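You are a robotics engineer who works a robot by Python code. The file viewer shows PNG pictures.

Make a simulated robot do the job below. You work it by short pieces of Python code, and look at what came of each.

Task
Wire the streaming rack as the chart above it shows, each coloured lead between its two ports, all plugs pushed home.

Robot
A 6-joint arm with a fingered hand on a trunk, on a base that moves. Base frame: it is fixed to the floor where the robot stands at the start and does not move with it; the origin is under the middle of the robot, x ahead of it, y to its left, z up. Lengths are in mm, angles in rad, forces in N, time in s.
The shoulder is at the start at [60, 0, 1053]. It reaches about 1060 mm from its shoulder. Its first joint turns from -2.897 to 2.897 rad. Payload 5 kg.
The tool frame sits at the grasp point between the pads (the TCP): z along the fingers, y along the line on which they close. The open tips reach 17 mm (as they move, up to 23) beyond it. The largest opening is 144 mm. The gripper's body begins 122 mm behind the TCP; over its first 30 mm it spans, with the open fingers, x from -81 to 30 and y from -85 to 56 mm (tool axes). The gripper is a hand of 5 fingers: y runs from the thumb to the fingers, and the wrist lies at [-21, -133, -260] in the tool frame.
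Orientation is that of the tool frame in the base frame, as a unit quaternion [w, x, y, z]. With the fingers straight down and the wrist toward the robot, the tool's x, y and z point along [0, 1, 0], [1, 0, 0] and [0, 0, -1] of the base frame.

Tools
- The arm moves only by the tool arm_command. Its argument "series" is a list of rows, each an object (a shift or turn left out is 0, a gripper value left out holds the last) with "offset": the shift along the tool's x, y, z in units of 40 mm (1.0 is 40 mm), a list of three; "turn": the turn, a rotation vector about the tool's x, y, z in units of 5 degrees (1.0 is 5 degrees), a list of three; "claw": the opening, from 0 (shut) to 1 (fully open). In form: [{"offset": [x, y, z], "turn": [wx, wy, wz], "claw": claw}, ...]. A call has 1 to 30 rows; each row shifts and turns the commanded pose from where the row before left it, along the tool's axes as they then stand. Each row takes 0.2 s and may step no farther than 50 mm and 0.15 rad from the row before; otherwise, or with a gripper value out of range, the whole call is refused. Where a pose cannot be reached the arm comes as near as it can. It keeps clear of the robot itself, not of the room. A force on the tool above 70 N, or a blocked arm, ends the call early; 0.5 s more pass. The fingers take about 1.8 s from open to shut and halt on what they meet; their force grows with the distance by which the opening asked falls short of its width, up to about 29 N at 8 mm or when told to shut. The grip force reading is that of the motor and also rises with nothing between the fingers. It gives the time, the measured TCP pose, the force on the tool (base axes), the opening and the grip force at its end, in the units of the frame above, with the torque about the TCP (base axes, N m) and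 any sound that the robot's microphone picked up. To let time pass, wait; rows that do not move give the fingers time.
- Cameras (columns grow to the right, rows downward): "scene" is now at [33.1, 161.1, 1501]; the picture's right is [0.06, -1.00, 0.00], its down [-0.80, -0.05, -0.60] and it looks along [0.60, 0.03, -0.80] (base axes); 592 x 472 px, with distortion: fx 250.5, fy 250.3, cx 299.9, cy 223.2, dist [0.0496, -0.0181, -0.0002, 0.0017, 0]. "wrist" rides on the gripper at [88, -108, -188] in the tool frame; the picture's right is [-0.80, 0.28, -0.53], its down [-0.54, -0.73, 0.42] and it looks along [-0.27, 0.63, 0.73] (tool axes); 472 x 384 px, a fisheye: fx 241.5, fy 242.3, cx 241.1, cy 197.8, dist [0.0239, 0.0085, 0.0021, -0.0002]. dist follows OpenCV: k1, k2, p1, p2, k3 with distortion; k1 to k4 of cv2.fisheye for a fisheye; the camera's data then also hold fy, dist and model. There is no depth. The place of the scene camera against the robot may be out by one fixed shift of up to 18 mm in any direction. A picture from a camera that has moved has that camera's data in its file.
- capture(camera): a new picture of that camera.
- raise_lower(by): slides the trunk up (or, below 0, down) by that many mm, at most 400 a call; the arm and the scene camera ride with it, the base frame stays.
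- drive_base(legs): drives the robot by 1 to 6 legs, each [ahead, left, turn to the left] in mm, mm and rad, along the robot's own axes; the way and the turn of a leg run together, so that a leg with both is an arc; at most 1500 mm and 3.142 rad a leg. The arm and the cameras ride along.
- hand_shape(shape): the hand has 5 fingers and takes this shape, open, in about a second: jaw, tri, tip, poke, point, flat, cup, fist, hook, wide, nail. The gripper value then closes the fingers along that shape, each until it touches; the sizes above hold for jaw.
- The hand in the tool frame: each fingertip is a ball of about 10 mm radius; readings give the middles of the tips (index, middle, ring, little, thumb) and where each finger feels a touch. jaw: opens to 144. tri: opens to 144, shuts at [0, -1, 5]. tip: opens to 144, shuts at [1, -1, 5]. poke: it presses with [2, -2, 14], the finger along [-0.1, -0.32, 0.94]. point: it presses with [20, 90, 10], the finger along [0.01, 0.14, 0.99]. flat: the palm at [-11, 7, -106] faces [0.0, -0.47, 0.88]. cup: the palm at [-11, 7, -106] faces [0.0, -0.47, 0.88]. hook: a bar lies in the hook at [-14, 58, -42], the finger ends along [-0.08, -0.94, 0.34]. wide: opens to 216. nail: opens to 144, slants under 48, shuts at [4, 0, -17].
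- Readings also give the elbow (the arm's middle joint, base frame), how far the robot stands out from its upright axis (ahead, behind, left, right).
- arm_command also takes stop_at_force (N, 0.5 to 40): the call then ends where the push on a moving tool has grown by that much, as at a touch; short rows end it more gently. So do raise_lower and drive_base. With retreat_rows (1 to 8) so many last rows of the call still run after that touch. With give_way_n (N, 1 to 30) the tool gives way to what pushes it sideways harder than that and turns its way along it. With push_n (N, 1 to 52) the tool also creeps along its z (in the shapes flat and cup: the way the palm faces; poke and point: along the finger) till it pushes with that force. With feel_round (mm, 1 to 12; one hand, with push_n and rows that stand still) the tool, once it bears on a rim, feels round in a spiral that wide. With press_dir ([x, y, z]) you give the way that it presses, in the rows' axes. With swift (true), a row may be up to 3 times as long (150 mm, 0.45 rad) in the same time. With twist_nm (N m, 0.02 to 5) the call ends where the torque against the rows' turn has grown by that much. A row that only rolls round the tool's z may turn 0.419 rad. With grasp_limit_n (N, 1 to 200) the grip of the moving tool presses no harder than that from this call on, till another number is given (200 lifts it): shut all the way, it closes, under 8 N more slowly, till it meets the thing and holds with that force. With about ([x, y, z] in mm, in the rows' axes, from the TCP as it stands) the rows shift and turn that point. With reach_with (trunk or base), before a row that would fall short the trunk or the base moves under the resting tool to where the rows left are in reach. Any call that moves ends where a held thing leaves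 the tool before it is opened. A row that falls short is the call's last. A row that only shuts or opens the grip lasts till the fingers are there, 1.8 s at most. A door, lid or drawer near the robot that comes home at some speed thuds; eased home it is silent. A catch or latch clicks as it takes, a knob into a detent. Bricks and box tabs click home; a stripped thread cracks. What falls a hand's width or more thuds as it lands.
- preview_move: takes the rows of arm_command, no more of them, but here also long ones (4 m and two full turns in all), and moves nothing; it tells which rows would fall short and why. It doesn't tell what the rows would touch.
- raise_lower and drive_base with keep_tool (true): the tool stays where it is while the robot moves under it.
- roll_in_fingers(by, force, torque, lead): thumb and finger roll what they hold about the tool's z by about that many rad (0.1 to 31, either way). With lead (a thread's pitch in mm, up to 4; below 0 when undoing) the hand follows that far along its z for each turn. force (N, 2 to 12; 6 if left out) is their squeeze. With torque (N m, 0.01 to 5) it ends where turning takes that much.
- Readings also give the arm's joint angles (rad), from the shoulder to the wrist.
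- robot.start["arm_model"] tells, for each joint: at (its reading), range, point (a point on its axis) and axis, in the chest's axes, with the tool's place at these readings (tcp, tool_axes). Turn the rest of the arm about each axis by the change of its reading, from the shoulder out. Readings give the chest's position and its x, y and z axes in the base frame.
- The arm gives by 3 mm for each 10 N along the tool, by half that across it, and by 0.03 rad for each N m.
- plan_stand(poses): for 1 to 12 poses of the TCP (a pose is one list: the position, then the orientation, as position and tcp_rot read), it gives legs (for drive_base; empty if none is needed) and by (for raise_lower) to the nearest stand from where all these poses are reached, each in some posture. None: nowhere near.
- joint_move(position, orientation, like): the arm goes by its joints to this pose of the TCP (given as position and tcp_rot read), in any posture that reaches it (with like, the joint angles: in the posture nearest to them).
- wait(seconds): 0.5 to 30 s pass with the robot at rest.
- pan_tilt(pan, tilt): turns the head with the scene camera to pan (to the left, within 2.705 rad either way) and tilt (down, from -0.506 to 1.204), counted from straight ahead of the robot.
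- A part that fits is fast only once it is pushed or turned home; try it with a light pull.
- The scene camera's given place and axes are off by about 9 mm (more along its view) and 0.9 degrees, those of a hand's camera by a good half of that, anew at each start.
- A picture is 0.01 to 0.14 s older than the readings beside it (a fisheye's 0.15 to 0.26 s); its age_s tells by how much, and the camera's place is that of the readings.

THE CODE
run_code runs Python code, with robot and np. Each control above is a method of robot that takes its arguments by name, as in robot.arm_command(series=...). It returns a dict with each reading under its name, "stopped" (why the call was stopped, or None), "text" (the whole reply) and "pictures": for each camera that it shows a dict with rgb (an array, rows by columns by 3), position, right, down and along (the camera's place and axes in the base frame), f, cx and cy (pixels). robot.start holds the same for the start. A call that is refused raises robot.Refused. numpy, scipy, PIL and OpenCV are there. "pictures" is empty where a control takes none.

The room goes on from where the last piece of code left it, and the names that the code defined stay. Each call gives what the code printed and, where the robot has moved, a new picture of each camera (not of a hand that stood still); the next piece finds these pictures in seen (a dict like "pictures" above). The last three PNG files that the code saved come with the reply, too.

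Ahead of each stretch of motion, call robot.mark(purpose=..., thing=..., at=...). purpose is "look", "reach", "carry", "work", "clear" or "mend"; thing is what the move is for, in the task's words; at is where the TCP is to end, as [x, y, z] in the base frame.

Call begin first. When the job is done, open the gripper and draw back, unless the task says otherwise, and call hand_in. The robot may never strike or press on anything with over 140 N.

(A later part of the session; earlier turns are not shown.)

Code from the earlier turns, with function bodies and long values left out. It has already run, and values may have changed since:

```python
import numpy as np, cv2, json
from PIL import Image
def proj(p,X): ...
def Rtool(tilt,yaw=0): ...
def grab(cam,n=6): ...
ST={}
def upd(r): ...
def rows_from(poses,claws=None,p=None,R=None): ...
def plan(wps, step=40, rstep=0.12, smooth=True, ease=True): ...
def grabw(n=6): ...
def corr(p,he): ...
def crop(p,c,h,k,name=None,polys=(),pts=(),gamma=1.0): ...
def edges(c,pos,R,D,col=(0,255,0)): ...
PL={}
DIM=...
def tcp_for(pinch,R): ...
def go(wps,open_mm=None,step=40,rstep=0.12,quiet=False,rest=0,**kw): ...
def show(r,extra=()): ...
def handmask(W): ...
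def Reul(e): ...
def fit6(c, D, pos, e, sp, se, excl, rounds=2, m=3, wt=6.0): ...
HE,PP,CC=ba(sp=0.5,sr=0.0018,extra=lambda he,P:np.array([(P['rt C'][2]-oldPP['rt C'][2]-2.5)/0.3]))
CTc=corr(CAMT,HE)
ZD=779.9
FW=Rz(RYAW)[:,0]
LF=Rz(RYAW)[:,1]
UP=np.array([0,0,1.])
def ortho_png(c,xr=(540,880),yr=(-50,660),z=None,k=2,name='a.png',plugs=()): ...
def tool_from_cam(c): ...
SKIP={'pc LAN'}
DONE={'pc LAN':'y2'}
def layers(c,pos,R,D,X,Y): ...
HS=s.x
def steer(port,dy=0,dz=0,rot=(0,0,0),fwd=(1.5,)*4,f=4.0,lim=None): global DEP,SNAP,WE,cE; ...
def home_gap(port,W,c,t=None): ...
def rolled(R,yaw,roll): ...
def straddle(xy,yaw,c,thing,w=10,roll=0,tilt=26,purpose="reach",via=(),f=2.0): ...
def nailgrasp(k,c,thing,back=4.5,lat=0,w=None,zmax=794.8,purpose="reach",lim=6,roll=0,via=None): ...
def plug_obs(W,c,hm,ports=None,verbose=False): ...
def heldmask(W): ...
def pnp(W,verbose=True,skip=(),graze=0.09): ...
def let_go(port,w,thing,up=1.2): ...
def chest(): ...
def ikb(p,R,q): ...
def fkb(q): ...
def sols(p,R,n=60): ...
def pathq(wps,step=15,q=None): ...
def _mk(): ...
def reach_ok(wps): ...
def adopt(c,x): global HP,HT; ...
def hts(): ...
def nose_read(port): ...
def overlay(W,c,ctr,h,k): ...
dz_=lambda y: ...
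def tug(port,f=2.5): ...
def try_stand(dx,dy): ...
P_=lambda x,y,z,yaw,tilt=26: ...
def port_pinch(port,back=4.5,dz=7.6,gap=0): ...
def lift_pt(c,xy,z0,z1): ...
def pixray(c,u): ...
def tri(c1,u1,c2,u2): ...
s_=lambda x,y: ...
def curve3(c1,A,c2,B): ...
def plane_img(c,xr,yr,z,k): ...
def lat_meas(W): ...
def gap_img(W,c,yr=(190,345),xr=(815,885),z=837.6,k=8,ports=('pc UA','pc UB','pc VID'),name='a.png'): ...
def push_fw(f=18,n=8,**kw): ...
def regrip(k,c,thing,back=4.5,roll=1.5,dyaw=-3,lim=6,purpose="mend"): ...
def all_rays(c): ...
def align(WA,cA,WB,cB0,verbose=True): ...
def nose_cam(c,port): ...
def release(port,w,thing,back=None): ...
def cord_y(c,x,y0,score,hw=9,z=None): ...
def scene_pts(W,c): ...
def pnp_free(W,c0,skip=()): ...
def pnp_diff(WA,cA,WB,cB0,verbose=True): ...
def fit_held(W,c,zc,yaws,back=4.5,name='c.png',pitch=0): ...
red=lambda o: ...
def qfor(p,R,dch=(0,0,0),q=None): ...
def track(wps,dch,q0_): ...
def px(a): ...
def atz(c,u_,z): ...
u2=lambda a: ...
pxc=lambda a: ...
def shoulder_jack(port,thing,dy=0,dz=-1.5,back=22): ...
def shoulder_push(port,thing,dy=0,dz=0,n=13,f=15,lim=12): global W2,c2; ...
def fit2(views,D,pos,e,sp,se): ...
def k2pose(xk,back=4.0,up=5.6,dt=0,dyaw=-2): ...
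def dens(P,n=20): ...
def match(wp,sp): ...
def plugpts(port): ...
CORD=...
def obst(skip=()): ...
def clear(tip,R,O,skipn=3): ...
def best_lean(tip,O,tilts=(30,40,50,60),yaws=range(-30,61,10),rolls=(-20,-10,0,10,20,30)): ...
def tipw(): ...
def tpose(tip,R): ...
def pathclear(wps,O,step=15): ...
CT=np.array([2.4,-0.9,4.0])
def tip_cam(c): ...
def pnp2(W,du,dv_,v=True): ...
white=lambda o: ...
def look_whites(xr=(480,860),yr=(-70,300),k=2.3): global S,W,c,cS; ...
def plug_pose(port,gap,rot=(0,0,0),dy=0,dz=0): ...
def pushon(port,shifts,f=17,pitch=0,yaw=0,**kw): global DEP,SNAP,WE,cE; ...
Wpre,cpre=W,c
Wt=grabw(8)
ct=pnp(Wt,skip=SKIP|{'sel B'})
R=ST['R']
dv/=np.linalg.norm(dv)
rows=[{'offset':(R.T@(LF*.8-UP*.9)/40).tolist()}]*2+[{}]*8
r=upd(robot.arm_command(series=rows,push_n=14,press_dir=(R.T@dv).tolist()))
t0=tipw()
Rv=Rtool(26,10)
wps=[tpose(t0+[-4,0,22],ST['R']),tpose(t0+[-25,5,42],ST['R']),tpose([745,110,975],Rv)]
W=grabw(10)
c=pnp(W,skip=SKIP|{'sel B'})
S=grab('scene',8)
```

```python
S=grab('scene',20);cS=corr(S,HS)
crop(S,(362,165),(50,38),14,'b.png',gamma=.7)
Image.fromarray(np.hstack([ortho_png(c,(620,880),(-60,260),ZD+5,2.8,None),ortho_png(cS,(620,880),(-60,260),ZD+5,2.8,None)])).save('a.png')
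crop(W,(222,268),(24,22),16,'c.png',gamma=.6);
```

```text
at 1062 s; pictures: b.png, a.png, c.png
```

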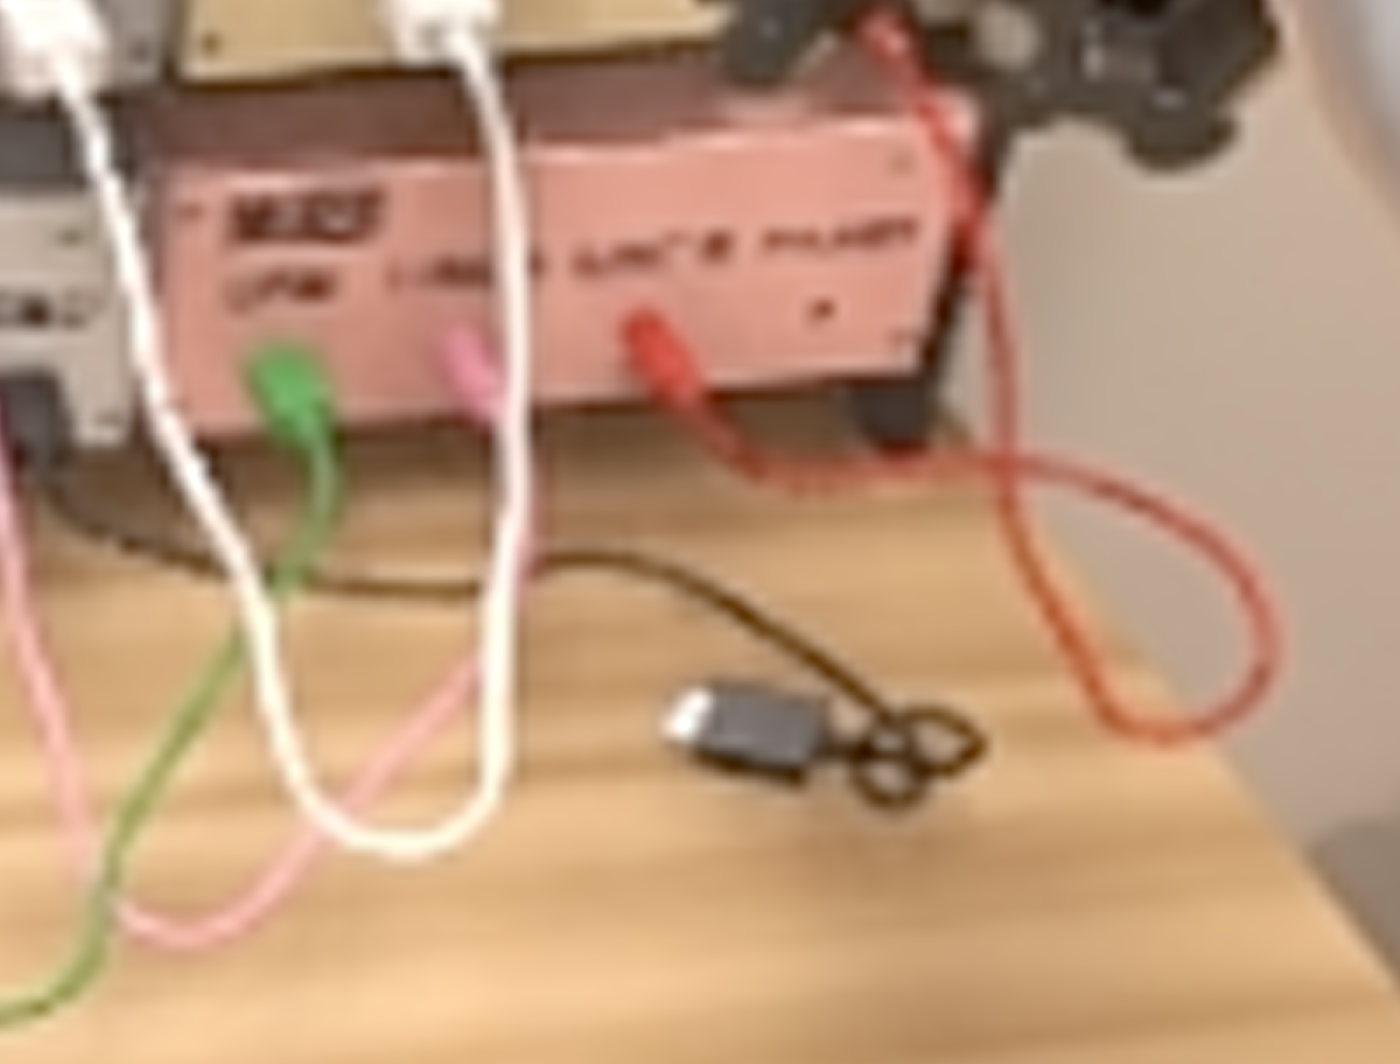

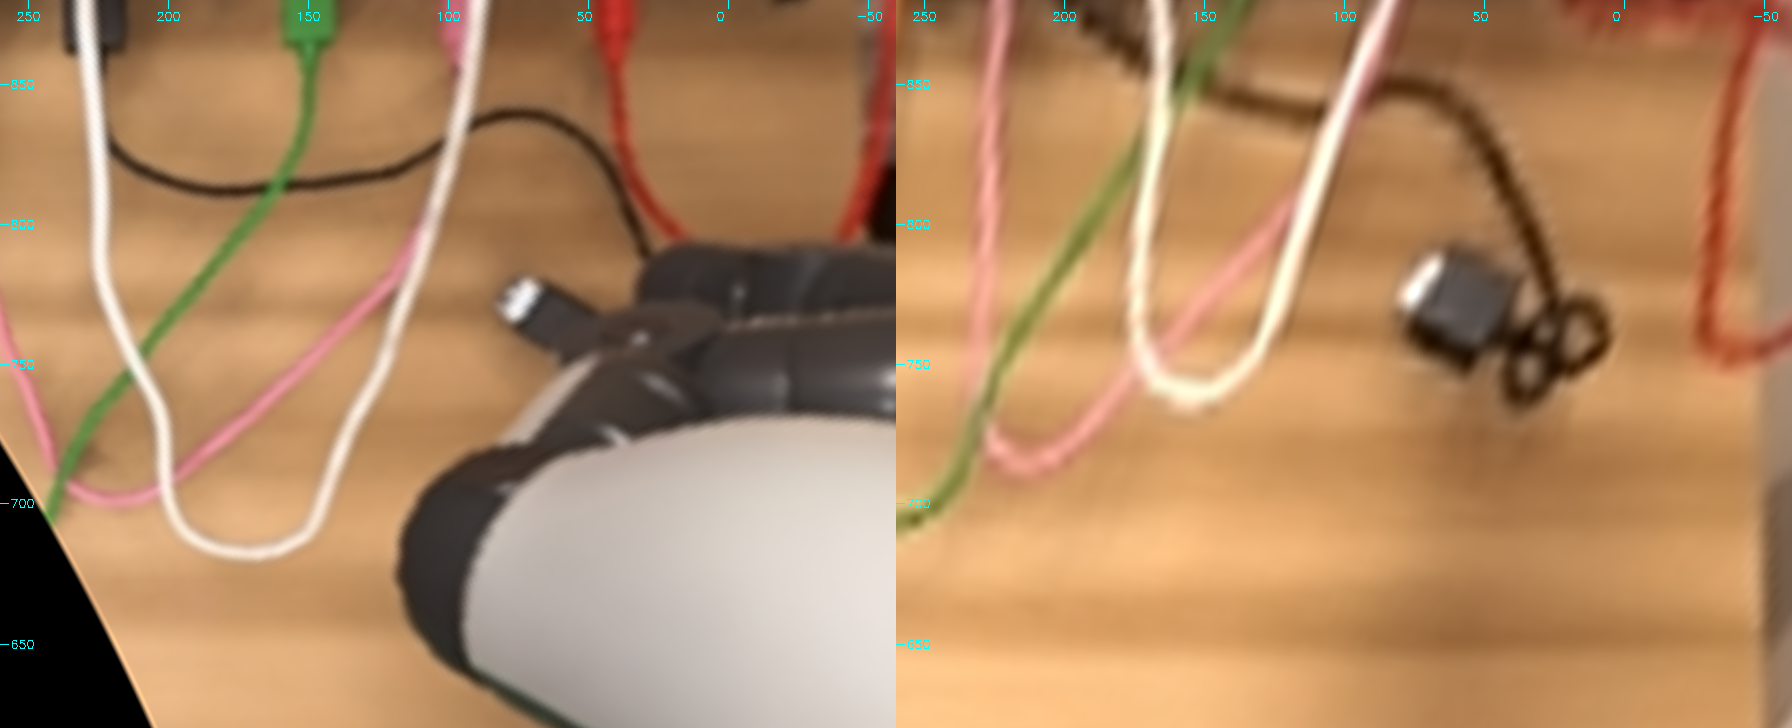

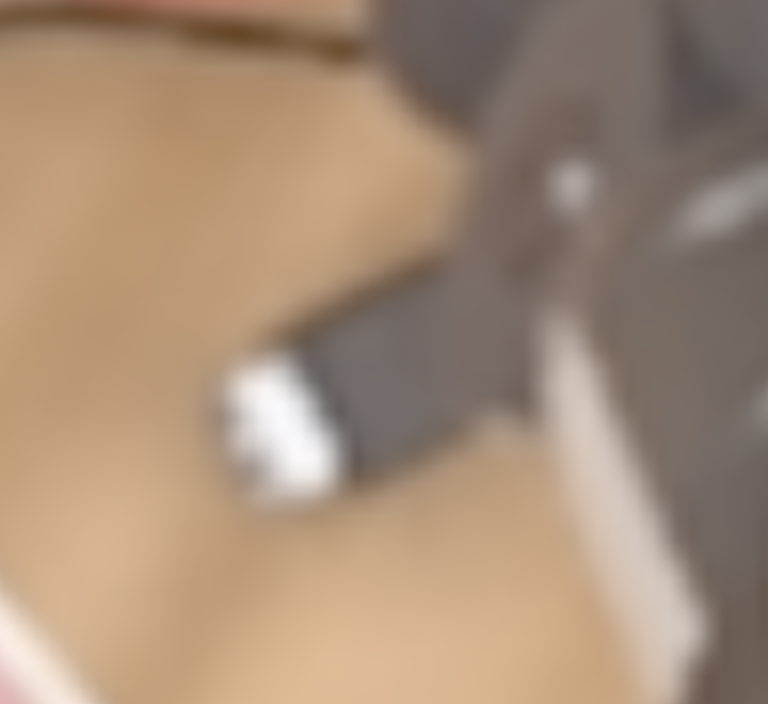

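```python
def campos(pinch,tilt,yaw):
    R=Rtool(tilt,yaw);return tcp_for(np.array(pinch,float),R)+R@CTc['position']
cA_=campos([637.5,21,894.4],26.4,.5);cB_=campos([688,20.4,818.8],26.3,-23.2);print(cA_.round(),cB_.round())
def toz(cp,P,z): t=(z-cp[2])/(P[...,2]-cp[2]);return cp[:2]+(P[...,:2]-cp[:2])*t[...,None]
def pd(q,poly): P=dens(poly,15);return np.linalg.norm(q[:,None]-P[None],axis=2).min(1)
def scene_depth(sp,views,zr=(780,935)):
    out=[]
    for s in np.array(sp)/14+[312,127]:
        o,d=pixray(cS,s);zs=np.arange(*zr,1.);P=o+d*((zs-o[2])/d[2])[:,None]
        e=sum(np.minimum(pd(toz(cp,P,z),poly),25)**2 for cp,z,poly in views);i=e.argmin();out.append(P[i]);print(P[i].round(),round(e[i]**.5,1),end=' | ')
    print();return np.array(out)
cw=c['position']
loA=[(880,46),(850,45),(835,36),(820,10),(807,-22),(790,-55),(770,-72)];upA=[(880,-40),(830,-32),(807,-22),(790,-17),(760,-23),(742,-32),(737,-55),(745,-72)]
loB=[(860,42),(825,33),(800,5),(780,-40),(765,-70)];upB=[(845,-70),(810,-57),(780,-40),(760,-30),(733,-33),(724,-65)]
rl=scene_depth([(705,415),(765,475),(830,480),(920,463),(1005,463),(1120,490)],[(cA_,ZD+2,loA),(cB_,ZD+4,loB)],(790,880))
ru=scene_depth([(965,200),(995,330),(1005,463),(1030,570),(1075,660),(1115,725),(1170,738)],[(cA_,ZD+2,upA),(cB_,ZD+4,upB)])
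wr=[(880,88),(840,93),(800,106),(750,123),(720,138),(692,148),(682,170),(688,193),(705,201),(735,204),(780,223),(820,226),(880,229)]
wh=scene_depth([(465,45),(505,150),(518,330),(515,520),(495,640),(495,780),(450,840),(380,848),(310,810),(265,680),(240,560),(160,410),(115,220),(70,80)],[(cw,ZD+5,wr)])
bl=[(830,222),(815,205),(812,180),(818,125),(832,95),(840,72),(828,50),(810,38),(790,30)]
bk=scene_depth([(130,545),(330,585),(450,592),(590,560),(690,585),(790,650)],[(cw,ZD+5,bl)],(781,840))
print('nose',tri(c,np.array([280,430])/16+[198,246],cS,np.array([685,717])/14+[312,127]))
print('body front',tri(c,np.array([325,410])/16+[198,246],cS,np.array([705,717])/14+[312,127]))
```

```text
[ 630.  130. 1088.] [ 725.  123. 1013.]
[830.  61. 836.] 1.9 | [807.  54. 833.] 1.8 | [792.  45. 840.] 0.9 | [773.  34. 855.] 1.1 | [764.  18. 859.] 1.7 | [753.  -6. 856.] 1.5 | 
[773.  41. 920.] 16.2 | [779.  21. 884.] 4.2 | [749.  28. 869.] 5.6 | [754.  10. 836.] 7.7 | [756. -10. 808.] 4.7 | [750. -22. 792.] 3.7 | [733. -26. 800.] 2.5 | 
[831. 137. 934.] 22.0 | [811. 132. 919.] 0.2 | [819. 118. 870.] 0.2 | [740. 144. 871.] 0.2 | [712. 155. 860.] 0.5 | [699. 154. 833.] 0.2 | [689. 167. 826.] 0.4 | [687. 183. 827.] 0.2 | [693. 197. 834.] 0.5 | [714. 204. 854.] 0.6 | [732. 207. 872.] 0.7 | [759. 220. 893.] 0.3 | [797. 223. 917.] 1.0 | [827. 228. 934.] 16.8 | 
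[807. 210. 828.] 0.4 | [807. 159. 812.] 0.6 | [815. 125. 802.] 0.6 | [835.  81. 794.] 0.3 | [830.  55. 787.] 0.5 | [807.  36. 781.] 0.8 | 
nose (array([772.,  76., 789.]), np.float64(0.8))
body front (array([769.,  73., 791.]), np.float64(1.2))
at 1062 s; pictures: none, as the robot has not moved
```

```python
DONE.pop('sel B',None);SKIP.discard('sel B')
CORD['red']=[(840,62,833),(807,54,833),(792,45,840),(773,34,855),(764,18,859),(753,-6,856),(738,-35,845),(725,-42,828),(728,-28,808),(742,-8,815),(752,10,838),(760,22,865),(780,30,895),(810,36,922),(840,38,928)]
CORD['white']=[(838,134,928),(811,132,919),(775,137,897),(740,144,871),(712,155,850),(699,156,833),(689,167,826),(687,183,827),(693,197,834),(714,204,854),(732,207,872),(759,220,893),(797,223,917),(835,225,928)]
CORD['black']=[(837,224,833),(807,210,828),(807,159,812),(815,125,802),(835,81,794)]
O=obst()
def lean_for(tips,tilts,yaws,rolls,n=5):
    out=[]
    for t in tilts:
        for y in yaws:
            for ro in rolls:
                R=rolled(Rtool(t,y),y,ro);out.append((min(clear(np.array(p,float),R,O,5) for p in tips),t,y,ro))
    for t in tilts: print([(round(o[0][0]),o[0][1],o[1:]) for o in sorted([o for o in out if o[1]==t],reverse=True)[:n]])
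for tip in ([776,44,789.5],[770,42,789.5]):
    print(tip);lean_for([tip,np.add(tip,[-8,3,18]),np.add(tip,[-35,8,0]),np.add(tip,[-70,18,0])],(20,30,40,50),range(-60,61,10),(-40,-30,-20,-10,0,10),4)
print('top');lean_for([[761,56,799],[720,65,799]],(20,30,40),range(-60,61,10),(-40,-30,-20,-10,0,10),4)
```

```text
[776, 44, 789.5]
[(2, 'red 2', (20, -40, 0)), (0, 'red 4', (20, -40, 10)), (0, 'red 2', (20, 30, -40)), (-1, 'white 5', (20, 20, -40))]
[(7, 'red 4', (30, -40, 10)), (4, 'red 4', (30, -50, 10)), (2, 'red 2', (30, -30, 10)), (2, 'white 5', (30, 10, -30))]
[(6, 'white 5', (40, -30, 10)), (3, 'red 2', (40, 10, -30)), (2, 'red 2', (40, -20, 10)), (2, 'white 5', (40, -40, 10))]
[(3, 'desk', (50, 0, -30)), (3, 'red 2', (50, 10, -30)), (2, 'red 2', (50, 0, -20)), (2, 'white 5', (50, -10, -10))]
[770, 42, 789.5]
[(3, 'red 4', (20, -40, 0)), (2, 'desk', (20, 30, -40)), (2, 'desk', (20, 20, -40)), (0, 'red 4', (20, -40, 10))]
[(8, 'red 4', (30, -40, 10)), (5, 'red 2', (30, -30, 10)), (4, 'red 4', (30, -50, 10)), (3, 'red 2', (30, 10, -30))]
[(10, 'white 5', (40, -30, 10)), (5, 'white 5', (40, -40, 10)), (5, 'red 2', (40, -20, 10)), (3, 'red 2', (40, 10, -30))]
[(4, 'red 2', (50, 0, -20)), (4, 'desk', (50, -10, -10)), (3, 'desk', (50, 10, -30)), (3, 'desk', (50, 0, -30))]
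top
[(11, 'desk', (20, 40, -40)), (11, 'white 5', (20, -50, 10)), (9, 'white 10', (20, -60, 10)), (8, 'white 5', (20, -40, 10))]
[(9, 'red 2', (30, 30, -30)), (8, 'desk', (30, 30, -40)), (8, 'desk', (30, 40, -40)), (7, 'white 5', (30, -20, 10))]
[(13, 'red 2', (40, 20, -30)), (8, 'white 5', (40, -10, 10)), (8, 'red 2', (40, 30, -30)), (6, 'white 5', (40, 10, -20))]
at 1062 s; pictures: none, as the robot has not moved
```

```python
Rs=rolled(Rtool(40,-30),-30,10);Rs2=rolled(Rtool(35,-5),-5,8)
way=[tpose([690,50,900],Rs),tpose([700,45,830],Rs),tpose([745,44,810],Rs)]
inn=[tpose([769,42,808],Rs),tpose([771,42,789.5],Rs)]
sw=[tpose([735,47,789.5],Rs),tpose([693,57,789.5],Rs2)]
print([(round(a[0]),a[1]) for a in [clear(p+R@CT,R,O,5) for p,R in plan(way+inn+sw,20,.12)]])
print(reach_ok(way+inn+sw))
PL['k2']={'pos':np.array([762,60,ZD+5.15]),'yaw':55.}
x,e,_=fit6(c,DIM['hdmi'],PL['k2']['pos']+[0,1,0],[55,0,0],[4,4,2],[8,10,10],handmask(W)|(np.mgrid[:384,:472][1]>225),rounds=3);print(x.round(1),e)
Image.fromarray(np.hstack([crop(W,(222,268),(24,22),12,gamma=.6,polys=edges(c,x[:3],Reul(x[3:]),DIM['hdmi'])),crop(S,(368,179),(16,14.67),18,gamma=.6,polys=edges(cS,x[:3],Reul(x[3:]),DIM['hdmi']),pts=[proj(cS,np.array([771,42,783.]))])[:528]])).save('a.png')
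```

```text
[(94, 'white 0'), (94, 'white 0'), (93, 'red 0'), (90, 'red 0'), (89, 'red 0'), (89, 'red 0'), (88, 'red 0'), (80, 'red 0'), (65, 'white 5'), (51, 'white 5'), (38, 'white 5'), (25, 'white 5'), (15, 'white 5'), (12, 'white 5'), (11, 'red 2'), (12, 'white 5'), (13, 'desk'), (14, 'desk'), (14, 'desk'), (15, 'desk'), (15, 'desk'), (15, 'desk')]
ik err 0.0 margins [2.61 1.44 0.43 1.61 1.62 0.44] end [ 0.26  0.    0.    2.14 -1.08  0.65  2.17]
True
[764.1  58.8 784.9  58.6  -5.2 -11.6] 5.65461585287255
at 1062 s; pictures: scene, wrist, a.png
```

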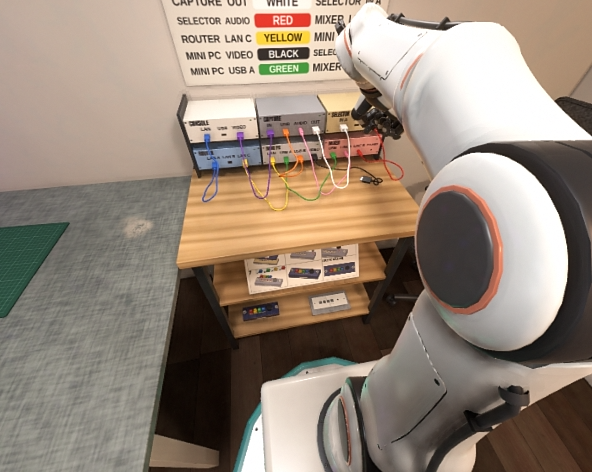

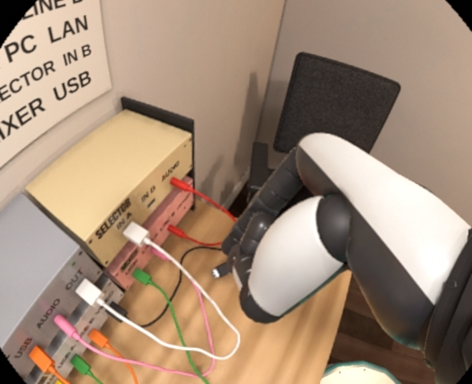

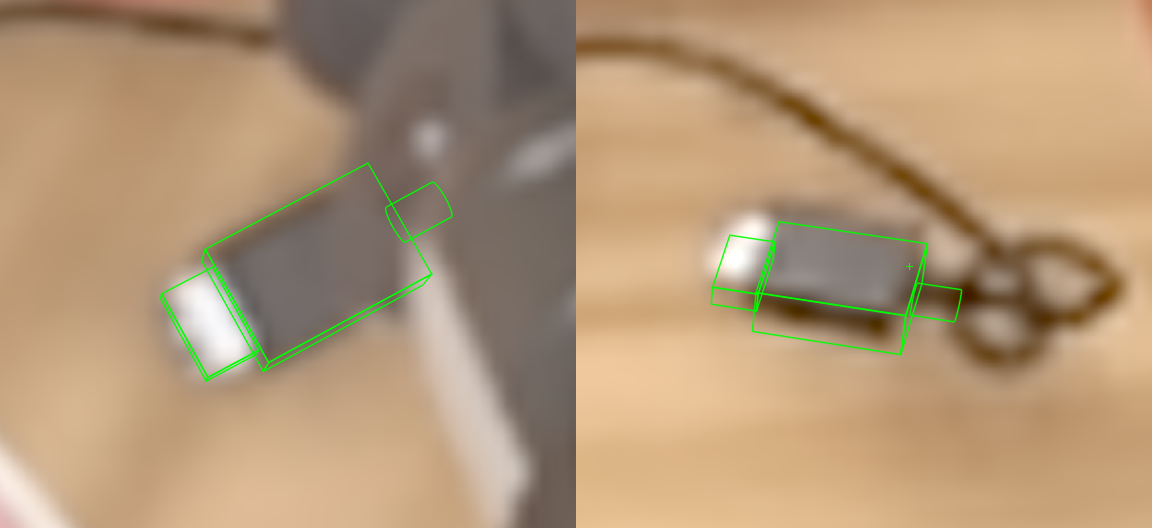

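```python
way=[tpose([690,50,900],Rs),tpose([698,44,835],Rs),tpose([735,42,815],Rs)]
robot.mark(purpose="mend",thing="black lead's plug: sweep it out to free desk",at=tpose([775,39,789.5],Rs)[0].round().tolist())
go(way,step=25,rest=2)
W=grabw(8);c=pnp(W,skip=SKIP);S=grab('scene',6);cS=corr(S,HS)
print(tip_cam(c).round(1),tipw().round(1))
crop(W,(205,235),(70,60),7,'a.png',gamma=.7,pts=[proj(c,np.array([775,39,783.]))],polys=[(proj(c,dens(CORD['red'])),(0,255,255))]);
```

```text
t 1065.1 pinch [722.9  43.6 831.6] tilt 40.4 yaw -29.8 roll -9.8 F [0.4, -0.2, -1.0] open 0.0 gf 0.1 tips [3.5, 1.3, 4.6] [9.3, -4.1, -58.2] stop None
    mean force: [0.22, 0.02, 0.01]
pnp n 4 shift px [1.62 0.46] d [-0.3 -0.1 -0.8] [ 3.5 -3.3  0. ] rms 0.33
[737.   40.  817.1] [736.1  40.  815.3]
at 1065 s; pictures: scene, wrist, a.png
```

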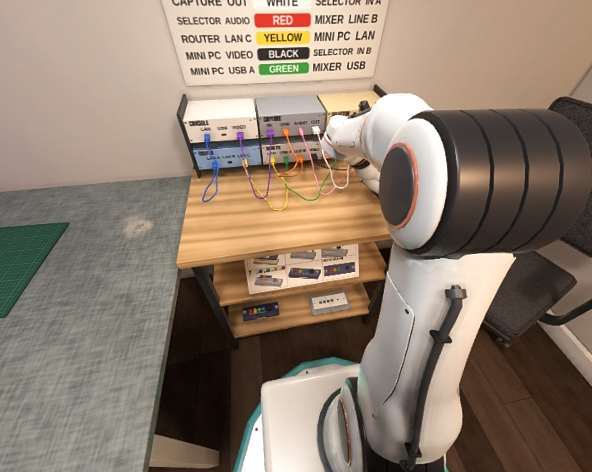

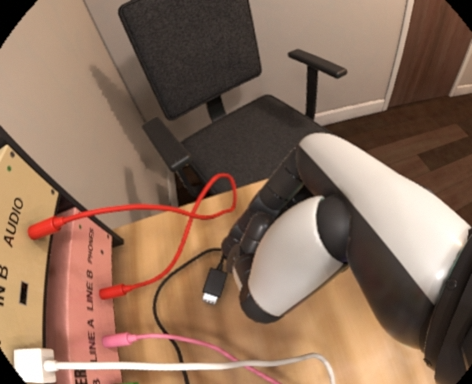

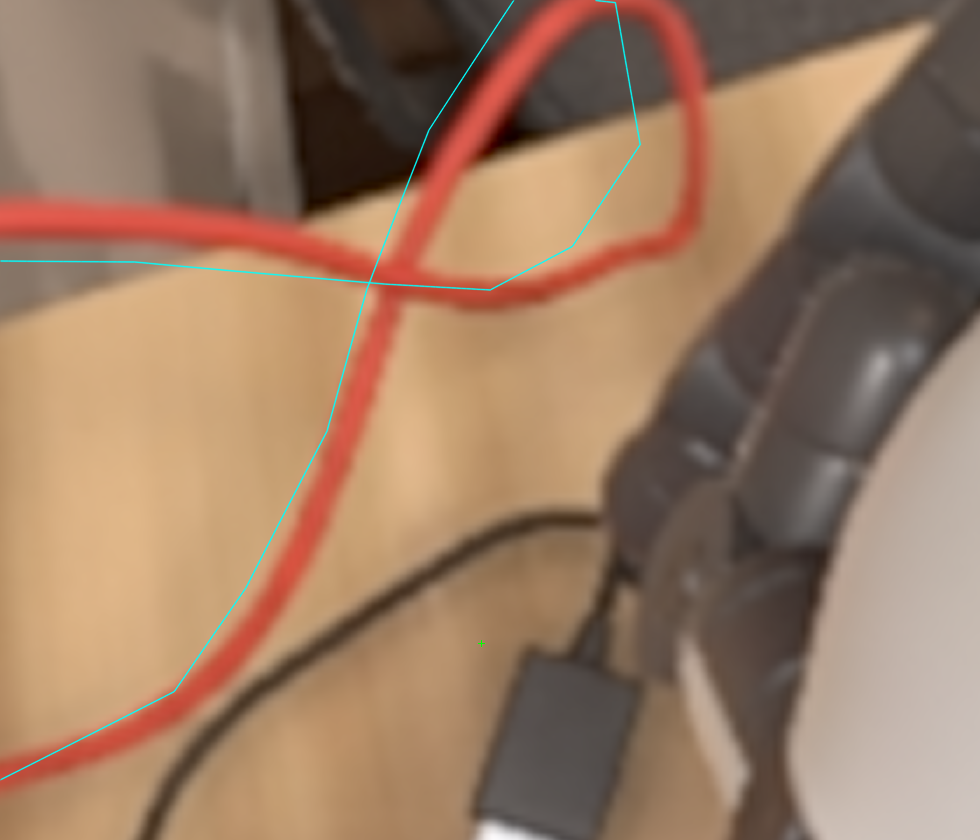

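```python
f=lambda p,z:atz(c,np.array(p)/7+[135,175],z).round(1)
print('corner',f((527,652),790),'boot',f((595,630),786),f((612,570),788),'cord',[f(p,782) for p in ((400,585),(470,545),(540,520),(600,520))])
x,e,_=fit6(c,DIM['hdmi'],x[:3],[58,0,0],[4,4,2],[8,10,10],handmask(W),rounds=3);print(x.round(1),e)
CORD['red']=[(840,62,833),(807,54,833),(790,45,840),(770,34,855),(760,18,859),(748,-6,856),(733,-35,845),(720,-40,828),(723,-20,808),(738,-6,815),(750,10,838),(759,22,865),(780,28,895),(810,34,922),(840,38,928)];O=obst()
for tp in ([773,36,789.5],[773,36,800],[770,38,808],[755,40,810]): print(tp,clear(np.array(tp,float),Rs,O,3))
```

```text
corner [766.4  45.2 790. ] boot [755.9  43.1 786. ] [750.8  34.9 788. ] cord [array([787.,  25., 782.]), array([773.9,  21.4, 782. ]), array([761.5,  20.4, 782. ]), array([751.7,  23.4, 782. ])]
[765.7  61.1 787.2  58.7  -3.2 -13.4] 4.879527247488833
[773, 36, 789.5] (np.float64(3.373248656048517), 'red 2')
[773, 36, 800] (np.float64(2.7624829875951527), 'red 2')
[770, 38, 808] (np.float64(5.7458519568804185), 'red 1')
[755, 40, 810] (np.float64(15.301820751420962), 'white 5')
at 1065 s; pictures: none, as the robot has not moved
```

```python
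ST['p'],ST['R']=tool_from_cam(c)
Rs=rolled(Rtool(42,-30),-30,11)
poses=plan([tpose([758,38,810],Rs),tpose([771,35,804],Rs)],11,.1)
poses+=[tpose([772,35,z],Rs) for z in (799,795,792,790,788.5,787,785.5)]
r=upd(robot.arm_command(series=rows_from(poses),stop_at_force=2.8));show(r)
W=grabw(5);c=pnp(W,skip=SKIP);print(tip_cam(c).round(1),tipw().round(1))
crop(W,(225,245),(70,60),7,'a.png',gamma=.7);
```

```text
t 1067.8 pinch [757.7  39.1 810.8] tilt 42.4 yaw -30.2 roll -11.0 F [-0.5, 0.6, 1.6] open 0.0 gf 0.0 tips [4.3, -0.1, 4.3] [9.3, -4.1, -58.2] stop stopped in row 9: the force on the tool changed by as much as was asked; the commanded pose now lies on the row's line, as far along as the tool got
    stopped in row 9: the force on the tool changed by as much as was asked; the commanded pose now lies on the row's line, as far along as the tool got
pnp n 4 shift px [ 1.76 -1.13] d [-0.7  0.5 -1. ] [-0.8 -0.4 -0.9] rms 0.18
[771.8  35.9 796.3] [771.4  35.4 794.9]
at 1068 s; pictures: scene, wrist, a.png
```

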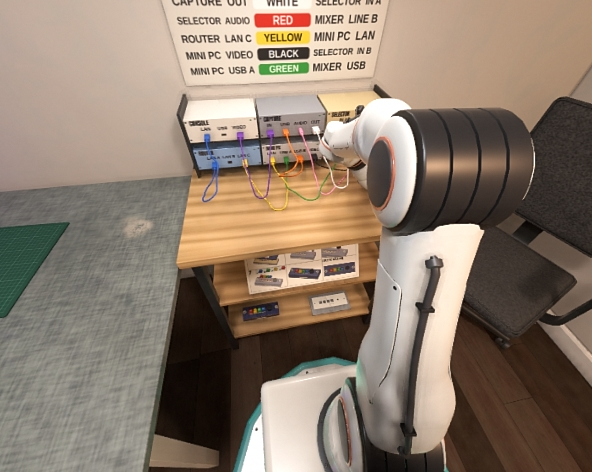

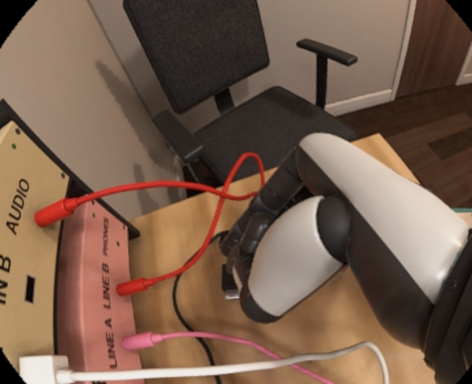

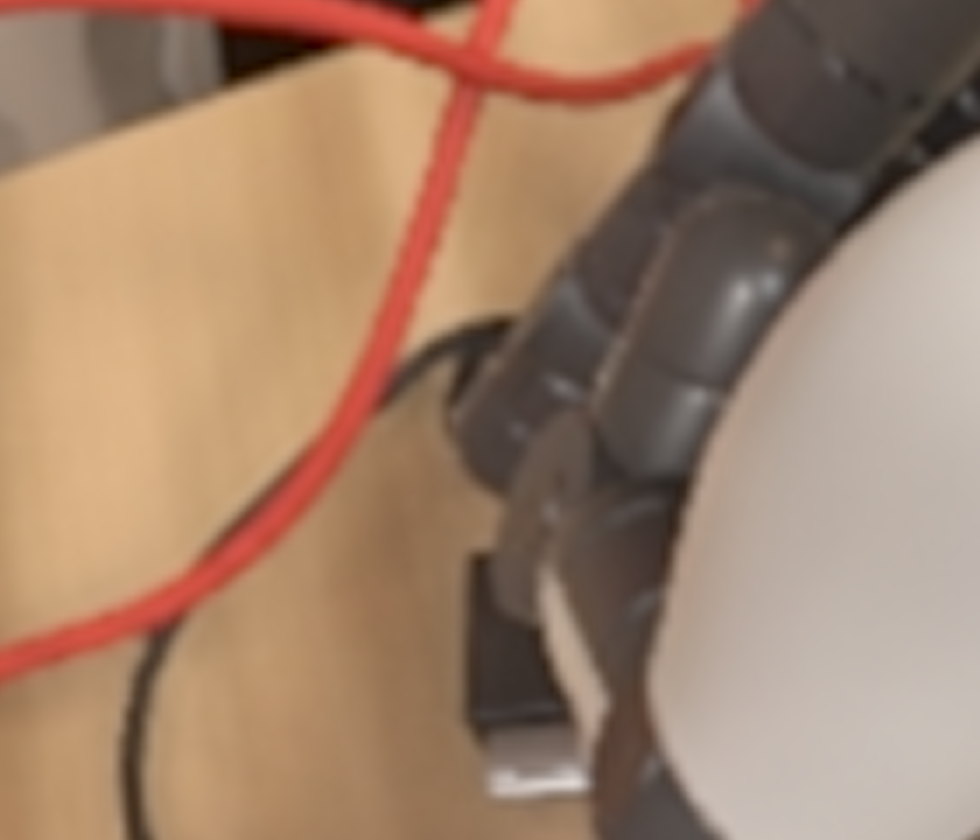

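```python
f=lambda p,z:atz(c,np.array(p)/7+[155,185],z).round(1)
print('front',f((475,718),790),f((585,718),790),'back right',f((472,552),790),'cord',f((455,400),786),f((470,345),786),f((390,395),782))
dirv=np.array([-.97,.24,0])
R=ST['R'];rows=[{'offset':(R.T@(dirv*s)/40).tolist()} for s in (3,6,8,8,8,6)]
r=upd(robot.arm_command(series=rows,push_n=2,press_dir=(R.T@[0,0,-1.]).tolist()));show(r)
W=grabw(5);c=pnp(W,skip=SKIP);print(tip_cam(c).round(1),tipw().round(1))
crop(W,(225,245),(70,60),7,'a.png',gamma=.7);
```

```text
front [789.7  70.9 790. ] [775.1  75.2 790. ] back right [784.6  47.4 790. ] cord [782.5  21.8 786. ] [778.2  13.8 786. ] [792.9  15.8 782. ]
t 1069.5 pinch [721.1  48.8 808.6] tilt 42.4 yaw -30.2 roll -11.0 F [-0.4, 1.5, 0.1] open 0.0 gf 0.0 tips [4.0, -1.2, 4.2] [9.4, -5.3, -57.8] stop None
pnp: too few
[732.5  46.  792.3] [734.8  45.1 792.7]
at 1070 s; pictures: scene, wrist, a.png
```

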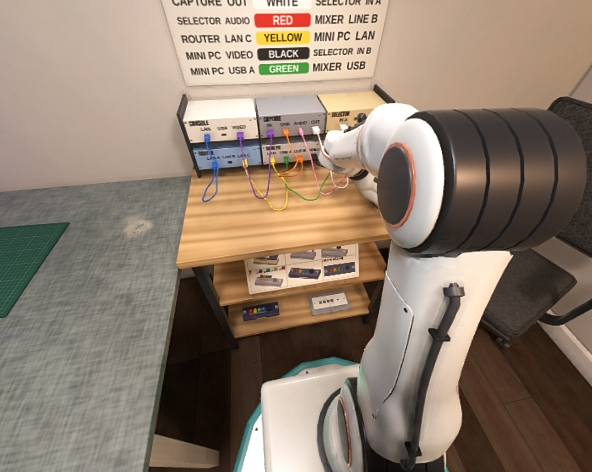

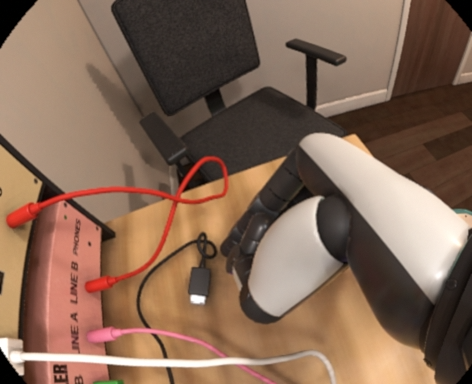

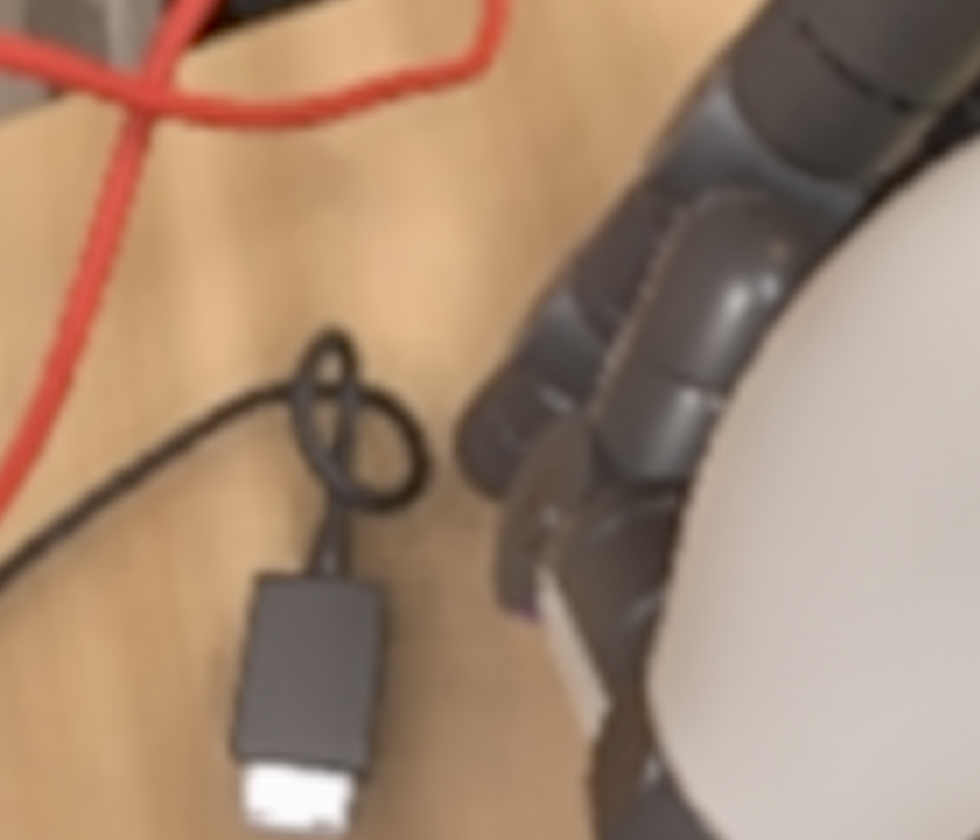

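```python
W=grabw(12);c=pnp2(W,1.7,-0.8,'v')
f=lambda p,z:atz(c,np.array(p)/7+[155,185],z).round(1)
p0=f((310,672),790);print(p0)
for pit,rol in ((0,0),(-5,-12),(5,12)):
    x,e,_=fit6(c,DIM['hdmi'],p0-[0,0,4],[62,pit,rol],[4,4,3],[8,15,20],handmask(W),rounds=3);print(x.round(1),round(e,2))
print('coil',[f(p,788) for p in ((332,335),(298,400),(330,490),(400,500),(425,450),(370,392))])
crop(W,(203,266),(36,44),11,'a.png',gamma=.6,polys=edges(c,x[:3],Reul(x[3:]),DIM['hdmi']));
```

```text
mx A [0.52 2.94] rms 6.7
   mx B [1.22 2.28] rms 5.4
[('mx A', [0.5, 2.9], None), ('mx B', [1.2, 2.3], None)]
pnp: too few
[772.7  69.7 790. ]
[774.8  67.4 782.   66.7 -12.  -10.6] 5.93
[774.8  67.9 782.5  69.9  -3.4  -9.7] 5.96
[774.7  67.9 782.7  69.9  -3.4  -9.5] 5.95
coil [array([760.3,  18.4, 788. ]), array([767.5,  27.3, 788. ]), array([765.2,  43. , 788. ]), array([755.2,  47.7, 788. ]), array([750. ,  41.3, 788. ]), array([756.3,  29.6, 788. ])]
at 1070 s; pictures: a.png
```

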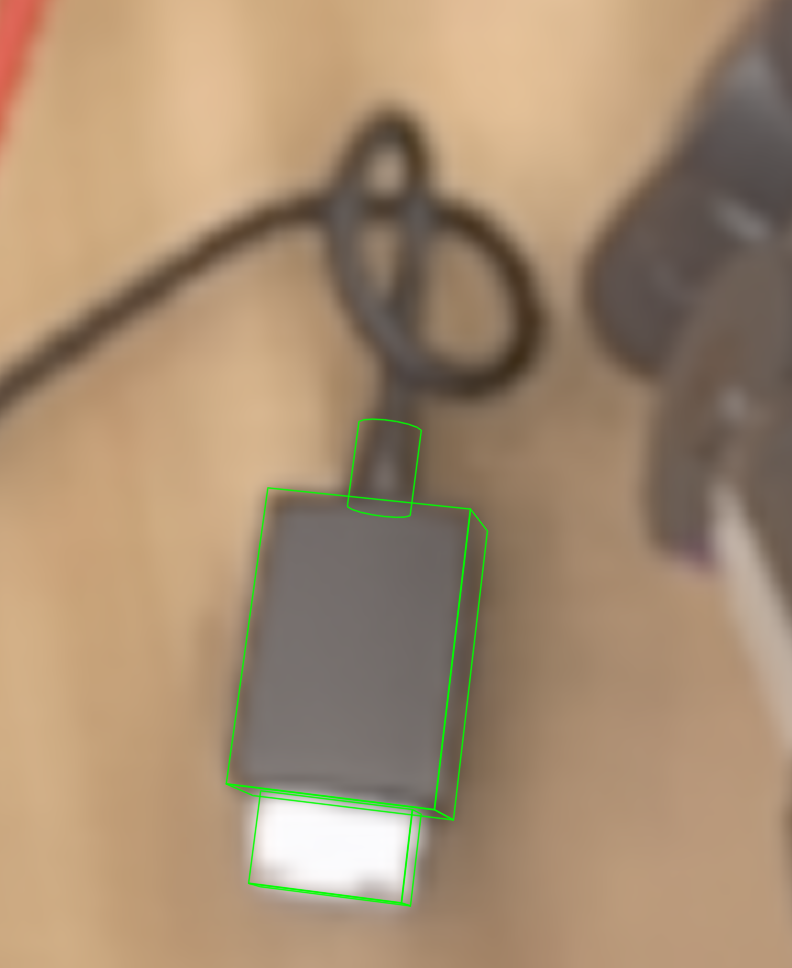

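```python
tips=[[794,55,789.5],[794,55,804],[775,57,805],[760,60,789.5],[715,68,789.5]]
lean_for(tips,(20,25,30,35,40),range(-70,41,10),(-30,-20,-10,0,10,20),4)
print(clear(np.array(tips[0]),Rs,O,5),clear(np.array(tips[1]),Rs,O,5))
```

```text
[(3, 'red 2', (20, -50, 10)), (2, 'red 3', (20, -50, 20)), (2, 'red 4', (20, -60, 20)), (0, 'white 10', (20, -70, 20))]
[(5, 'red 4', (25, -50, 20)), (4, 'red 4', (25, -60, 20)), (1, 'red 2', (25, -40, 10)), (1, 'red 2', (25, -40, 20))]
[(7, 'red 4', (30, -50, 20)), (5, 'red 2', (30, -40, 20)), (1, 'white 13', (30, -60, 20)), (-2, 'red 2', (30, -30, 10))]
[(7, 'white 5', (35, -40, 20)), (1, 'white 5', (35, -50, 20)), (1, 'red 2', (35, -30, 20)), (-2, 'white 5', (35, -30, 10))]
[(5, 'red 2', (40, -30, 20)), (2, 'white 5', (40, -40, 20)), (-2, 'red 2', (40, -20, 10)), (-4, 'red 2', (40, -20, 20))]
(np.float64(-4.067410560654782), 'white 5') (np.float64(-4.927470368450489), 'white 5')
at 1070 s; pictures: none, as the robot has not moved
```

```python
Rs3=rolled(Rtool(31,-46),-46,20)
wps=[tpose([742,50,806],Rs3),tpose([775,56,808],Rs3),tpose([796,55,805],Rs3)]
dn=[tpose([797,55,z],Rs3) for z in (800,796,793,791,789.5,788,786.5)]
print([(round(a[0]),a[1]) for a in [clear(p+R@CT,R,O,5) for p,R in plan(wps,12,.1)+dn]])
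ok=reach_ok(wps+dn[-1:]+[tpose([712,68,789.5],Rs3)]);print(ok)
if ok:
    robot.mark(purpose="mend",thing="black lead's plug: sweep it out to free desk",at=dn[4][0].round().tolist())
    r=upd(robot.arm_command(series=rows_from(plan(wps,12,.1)+dn),stop_at_force=2.8));show(r)
    W=grabw(5);c=pnp(W,skip=SKIP);print(tip_cam(c).round(1),tipw().round(1))
    crop(W,(235,245),(70,60),7,'a.png',gamma=.7);
```

```text
[(15, 'white 5'), (17, 'white 5'), (20, 'white 5'), (22, 'white 5'), (18, 'white 5'), (14, 'white 5'), (11, 'white 5'), (9, 'white 5'), (8, 'white 5'), (8, 'white 5'), (8, 'white 5'), (8, 'white 5'), (8, 'white 5'), (8, 'white 5'), (7, 'red 4'), (6, 'red 4')]
ik err 0.0 margins [2.72 1.63 0.71 1.69 1.49 0.45] end [ 0.12  0.23  0.    1.79 -0.98  1.28  2.46]
True
t 1073.7 pinch [783.1  56.  815.6] tilt 32.8 yaw -46.0 roll -20.1 F [0.4, -0.4, 1.6] open 0.0 gf 0.0 tips [2.9, 1.6, 5.8] [8.9, -4.6, -57.6] stop stopped in row 13: the force on the tool changed by as much as was asked; the commanded pose now lies on the row's line, as far along as the tool got
    stopped in row 13: the force on the tool changed by as much as was asked; the commanded pose now lies on the row's line, as far along as the tool got
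pnp n 5 shift px [0.27 0.26] d [-0.7  0.1  0.2] [ 0.8  0.8 -0.8] rms 0.21
[795.4  54.  798.8] [795.4  53.2 798.4]
at 1074 s; pictures: scene, wrist, a.png
```

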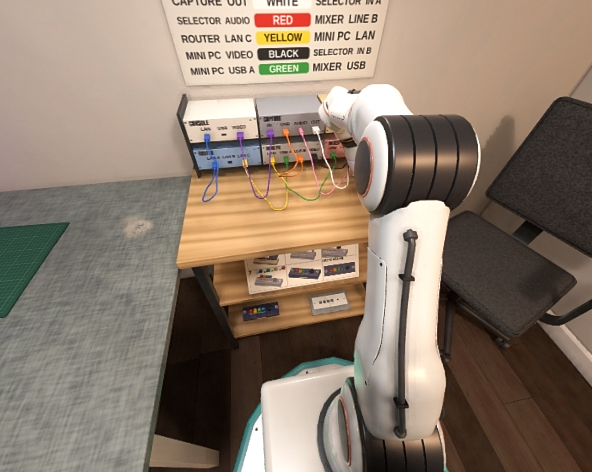

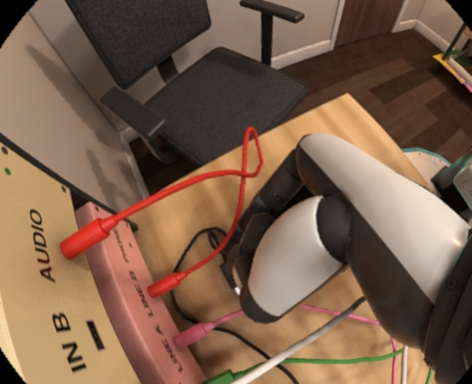

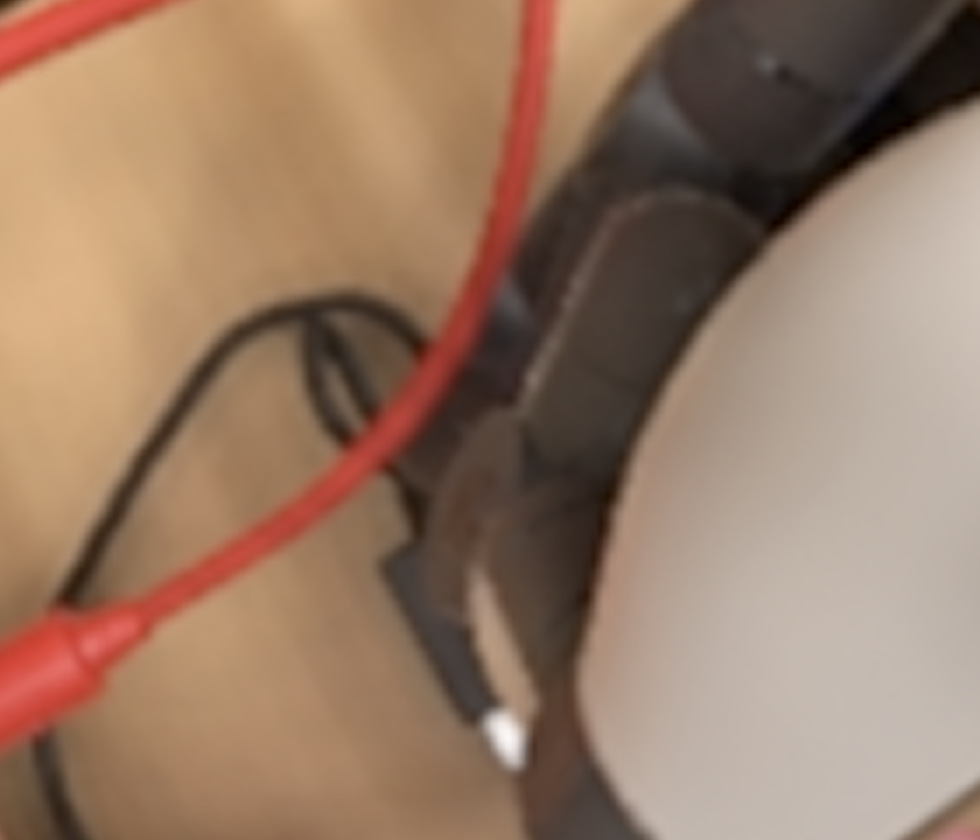

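```python
W=grabw(10);c=pnp(W,skip=SKIP)
f=lambda p,z:atz(c,np.array(p)/7+[165,185],z).round(1)
for z in (785,795,805): print(z,'back corner',f((385,568),z),'front corner',f((470,725),z),'nose',f((520,770),z),'boot',f((415,520),z),'far ring',f((315,320),z),'cord',f((240,340),z),f((420,350),z),f((70,600),z))
print(c['position'].round())
S=grab('scene',10);cS=corr(S,HS)
Image.fromarray(np.hstack([crop(W,(225,262),(36,44),11,gamma=.45),crop(S,(345,175),(26,32),15.125,gamma=.7)])).save('a.png')
```

```text
pnp n 5 shift px [0.27 0.27] d [-0.7  0.1  0.2] [ 0.8  0.8 -0.9] rms 0.21
785 back corner [814.4  63.1 785. ] front corner [814.7  89.3 785. ] nose [811.6  98.5 785. ] boot [807.1  59.  785. ] far ring [806.   24.5 785. ] cord [817.7  21.6 785. ] [794.1  36.7 785. ] [859.5  44.7 785. ]
795 back corner [813.6  64.5 795. ] front corner [813.8  89.7 795. ] nose [810.9  98.6 795. ] boot [806.6  60.6 795. ] far ring [805.5  27.5 795. ] cord [816.7  24.7 795. ] [794.1  39.2 795. ] [856.8  46.8 795. ]
805 back corner [812.7  66.  805. ] front corner [813.   90.1 805. ] nose [810.1  98.6 805. ] boot [806.   62.2 805. ] far ring [805.   30.5 805. ] cord [815.7  27.8 805. ] [794.1  41.7 805. ] [854.2  49.  805. ]
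[ 793.   99. 1034.]
at 1074 s; pictures: a.png
```

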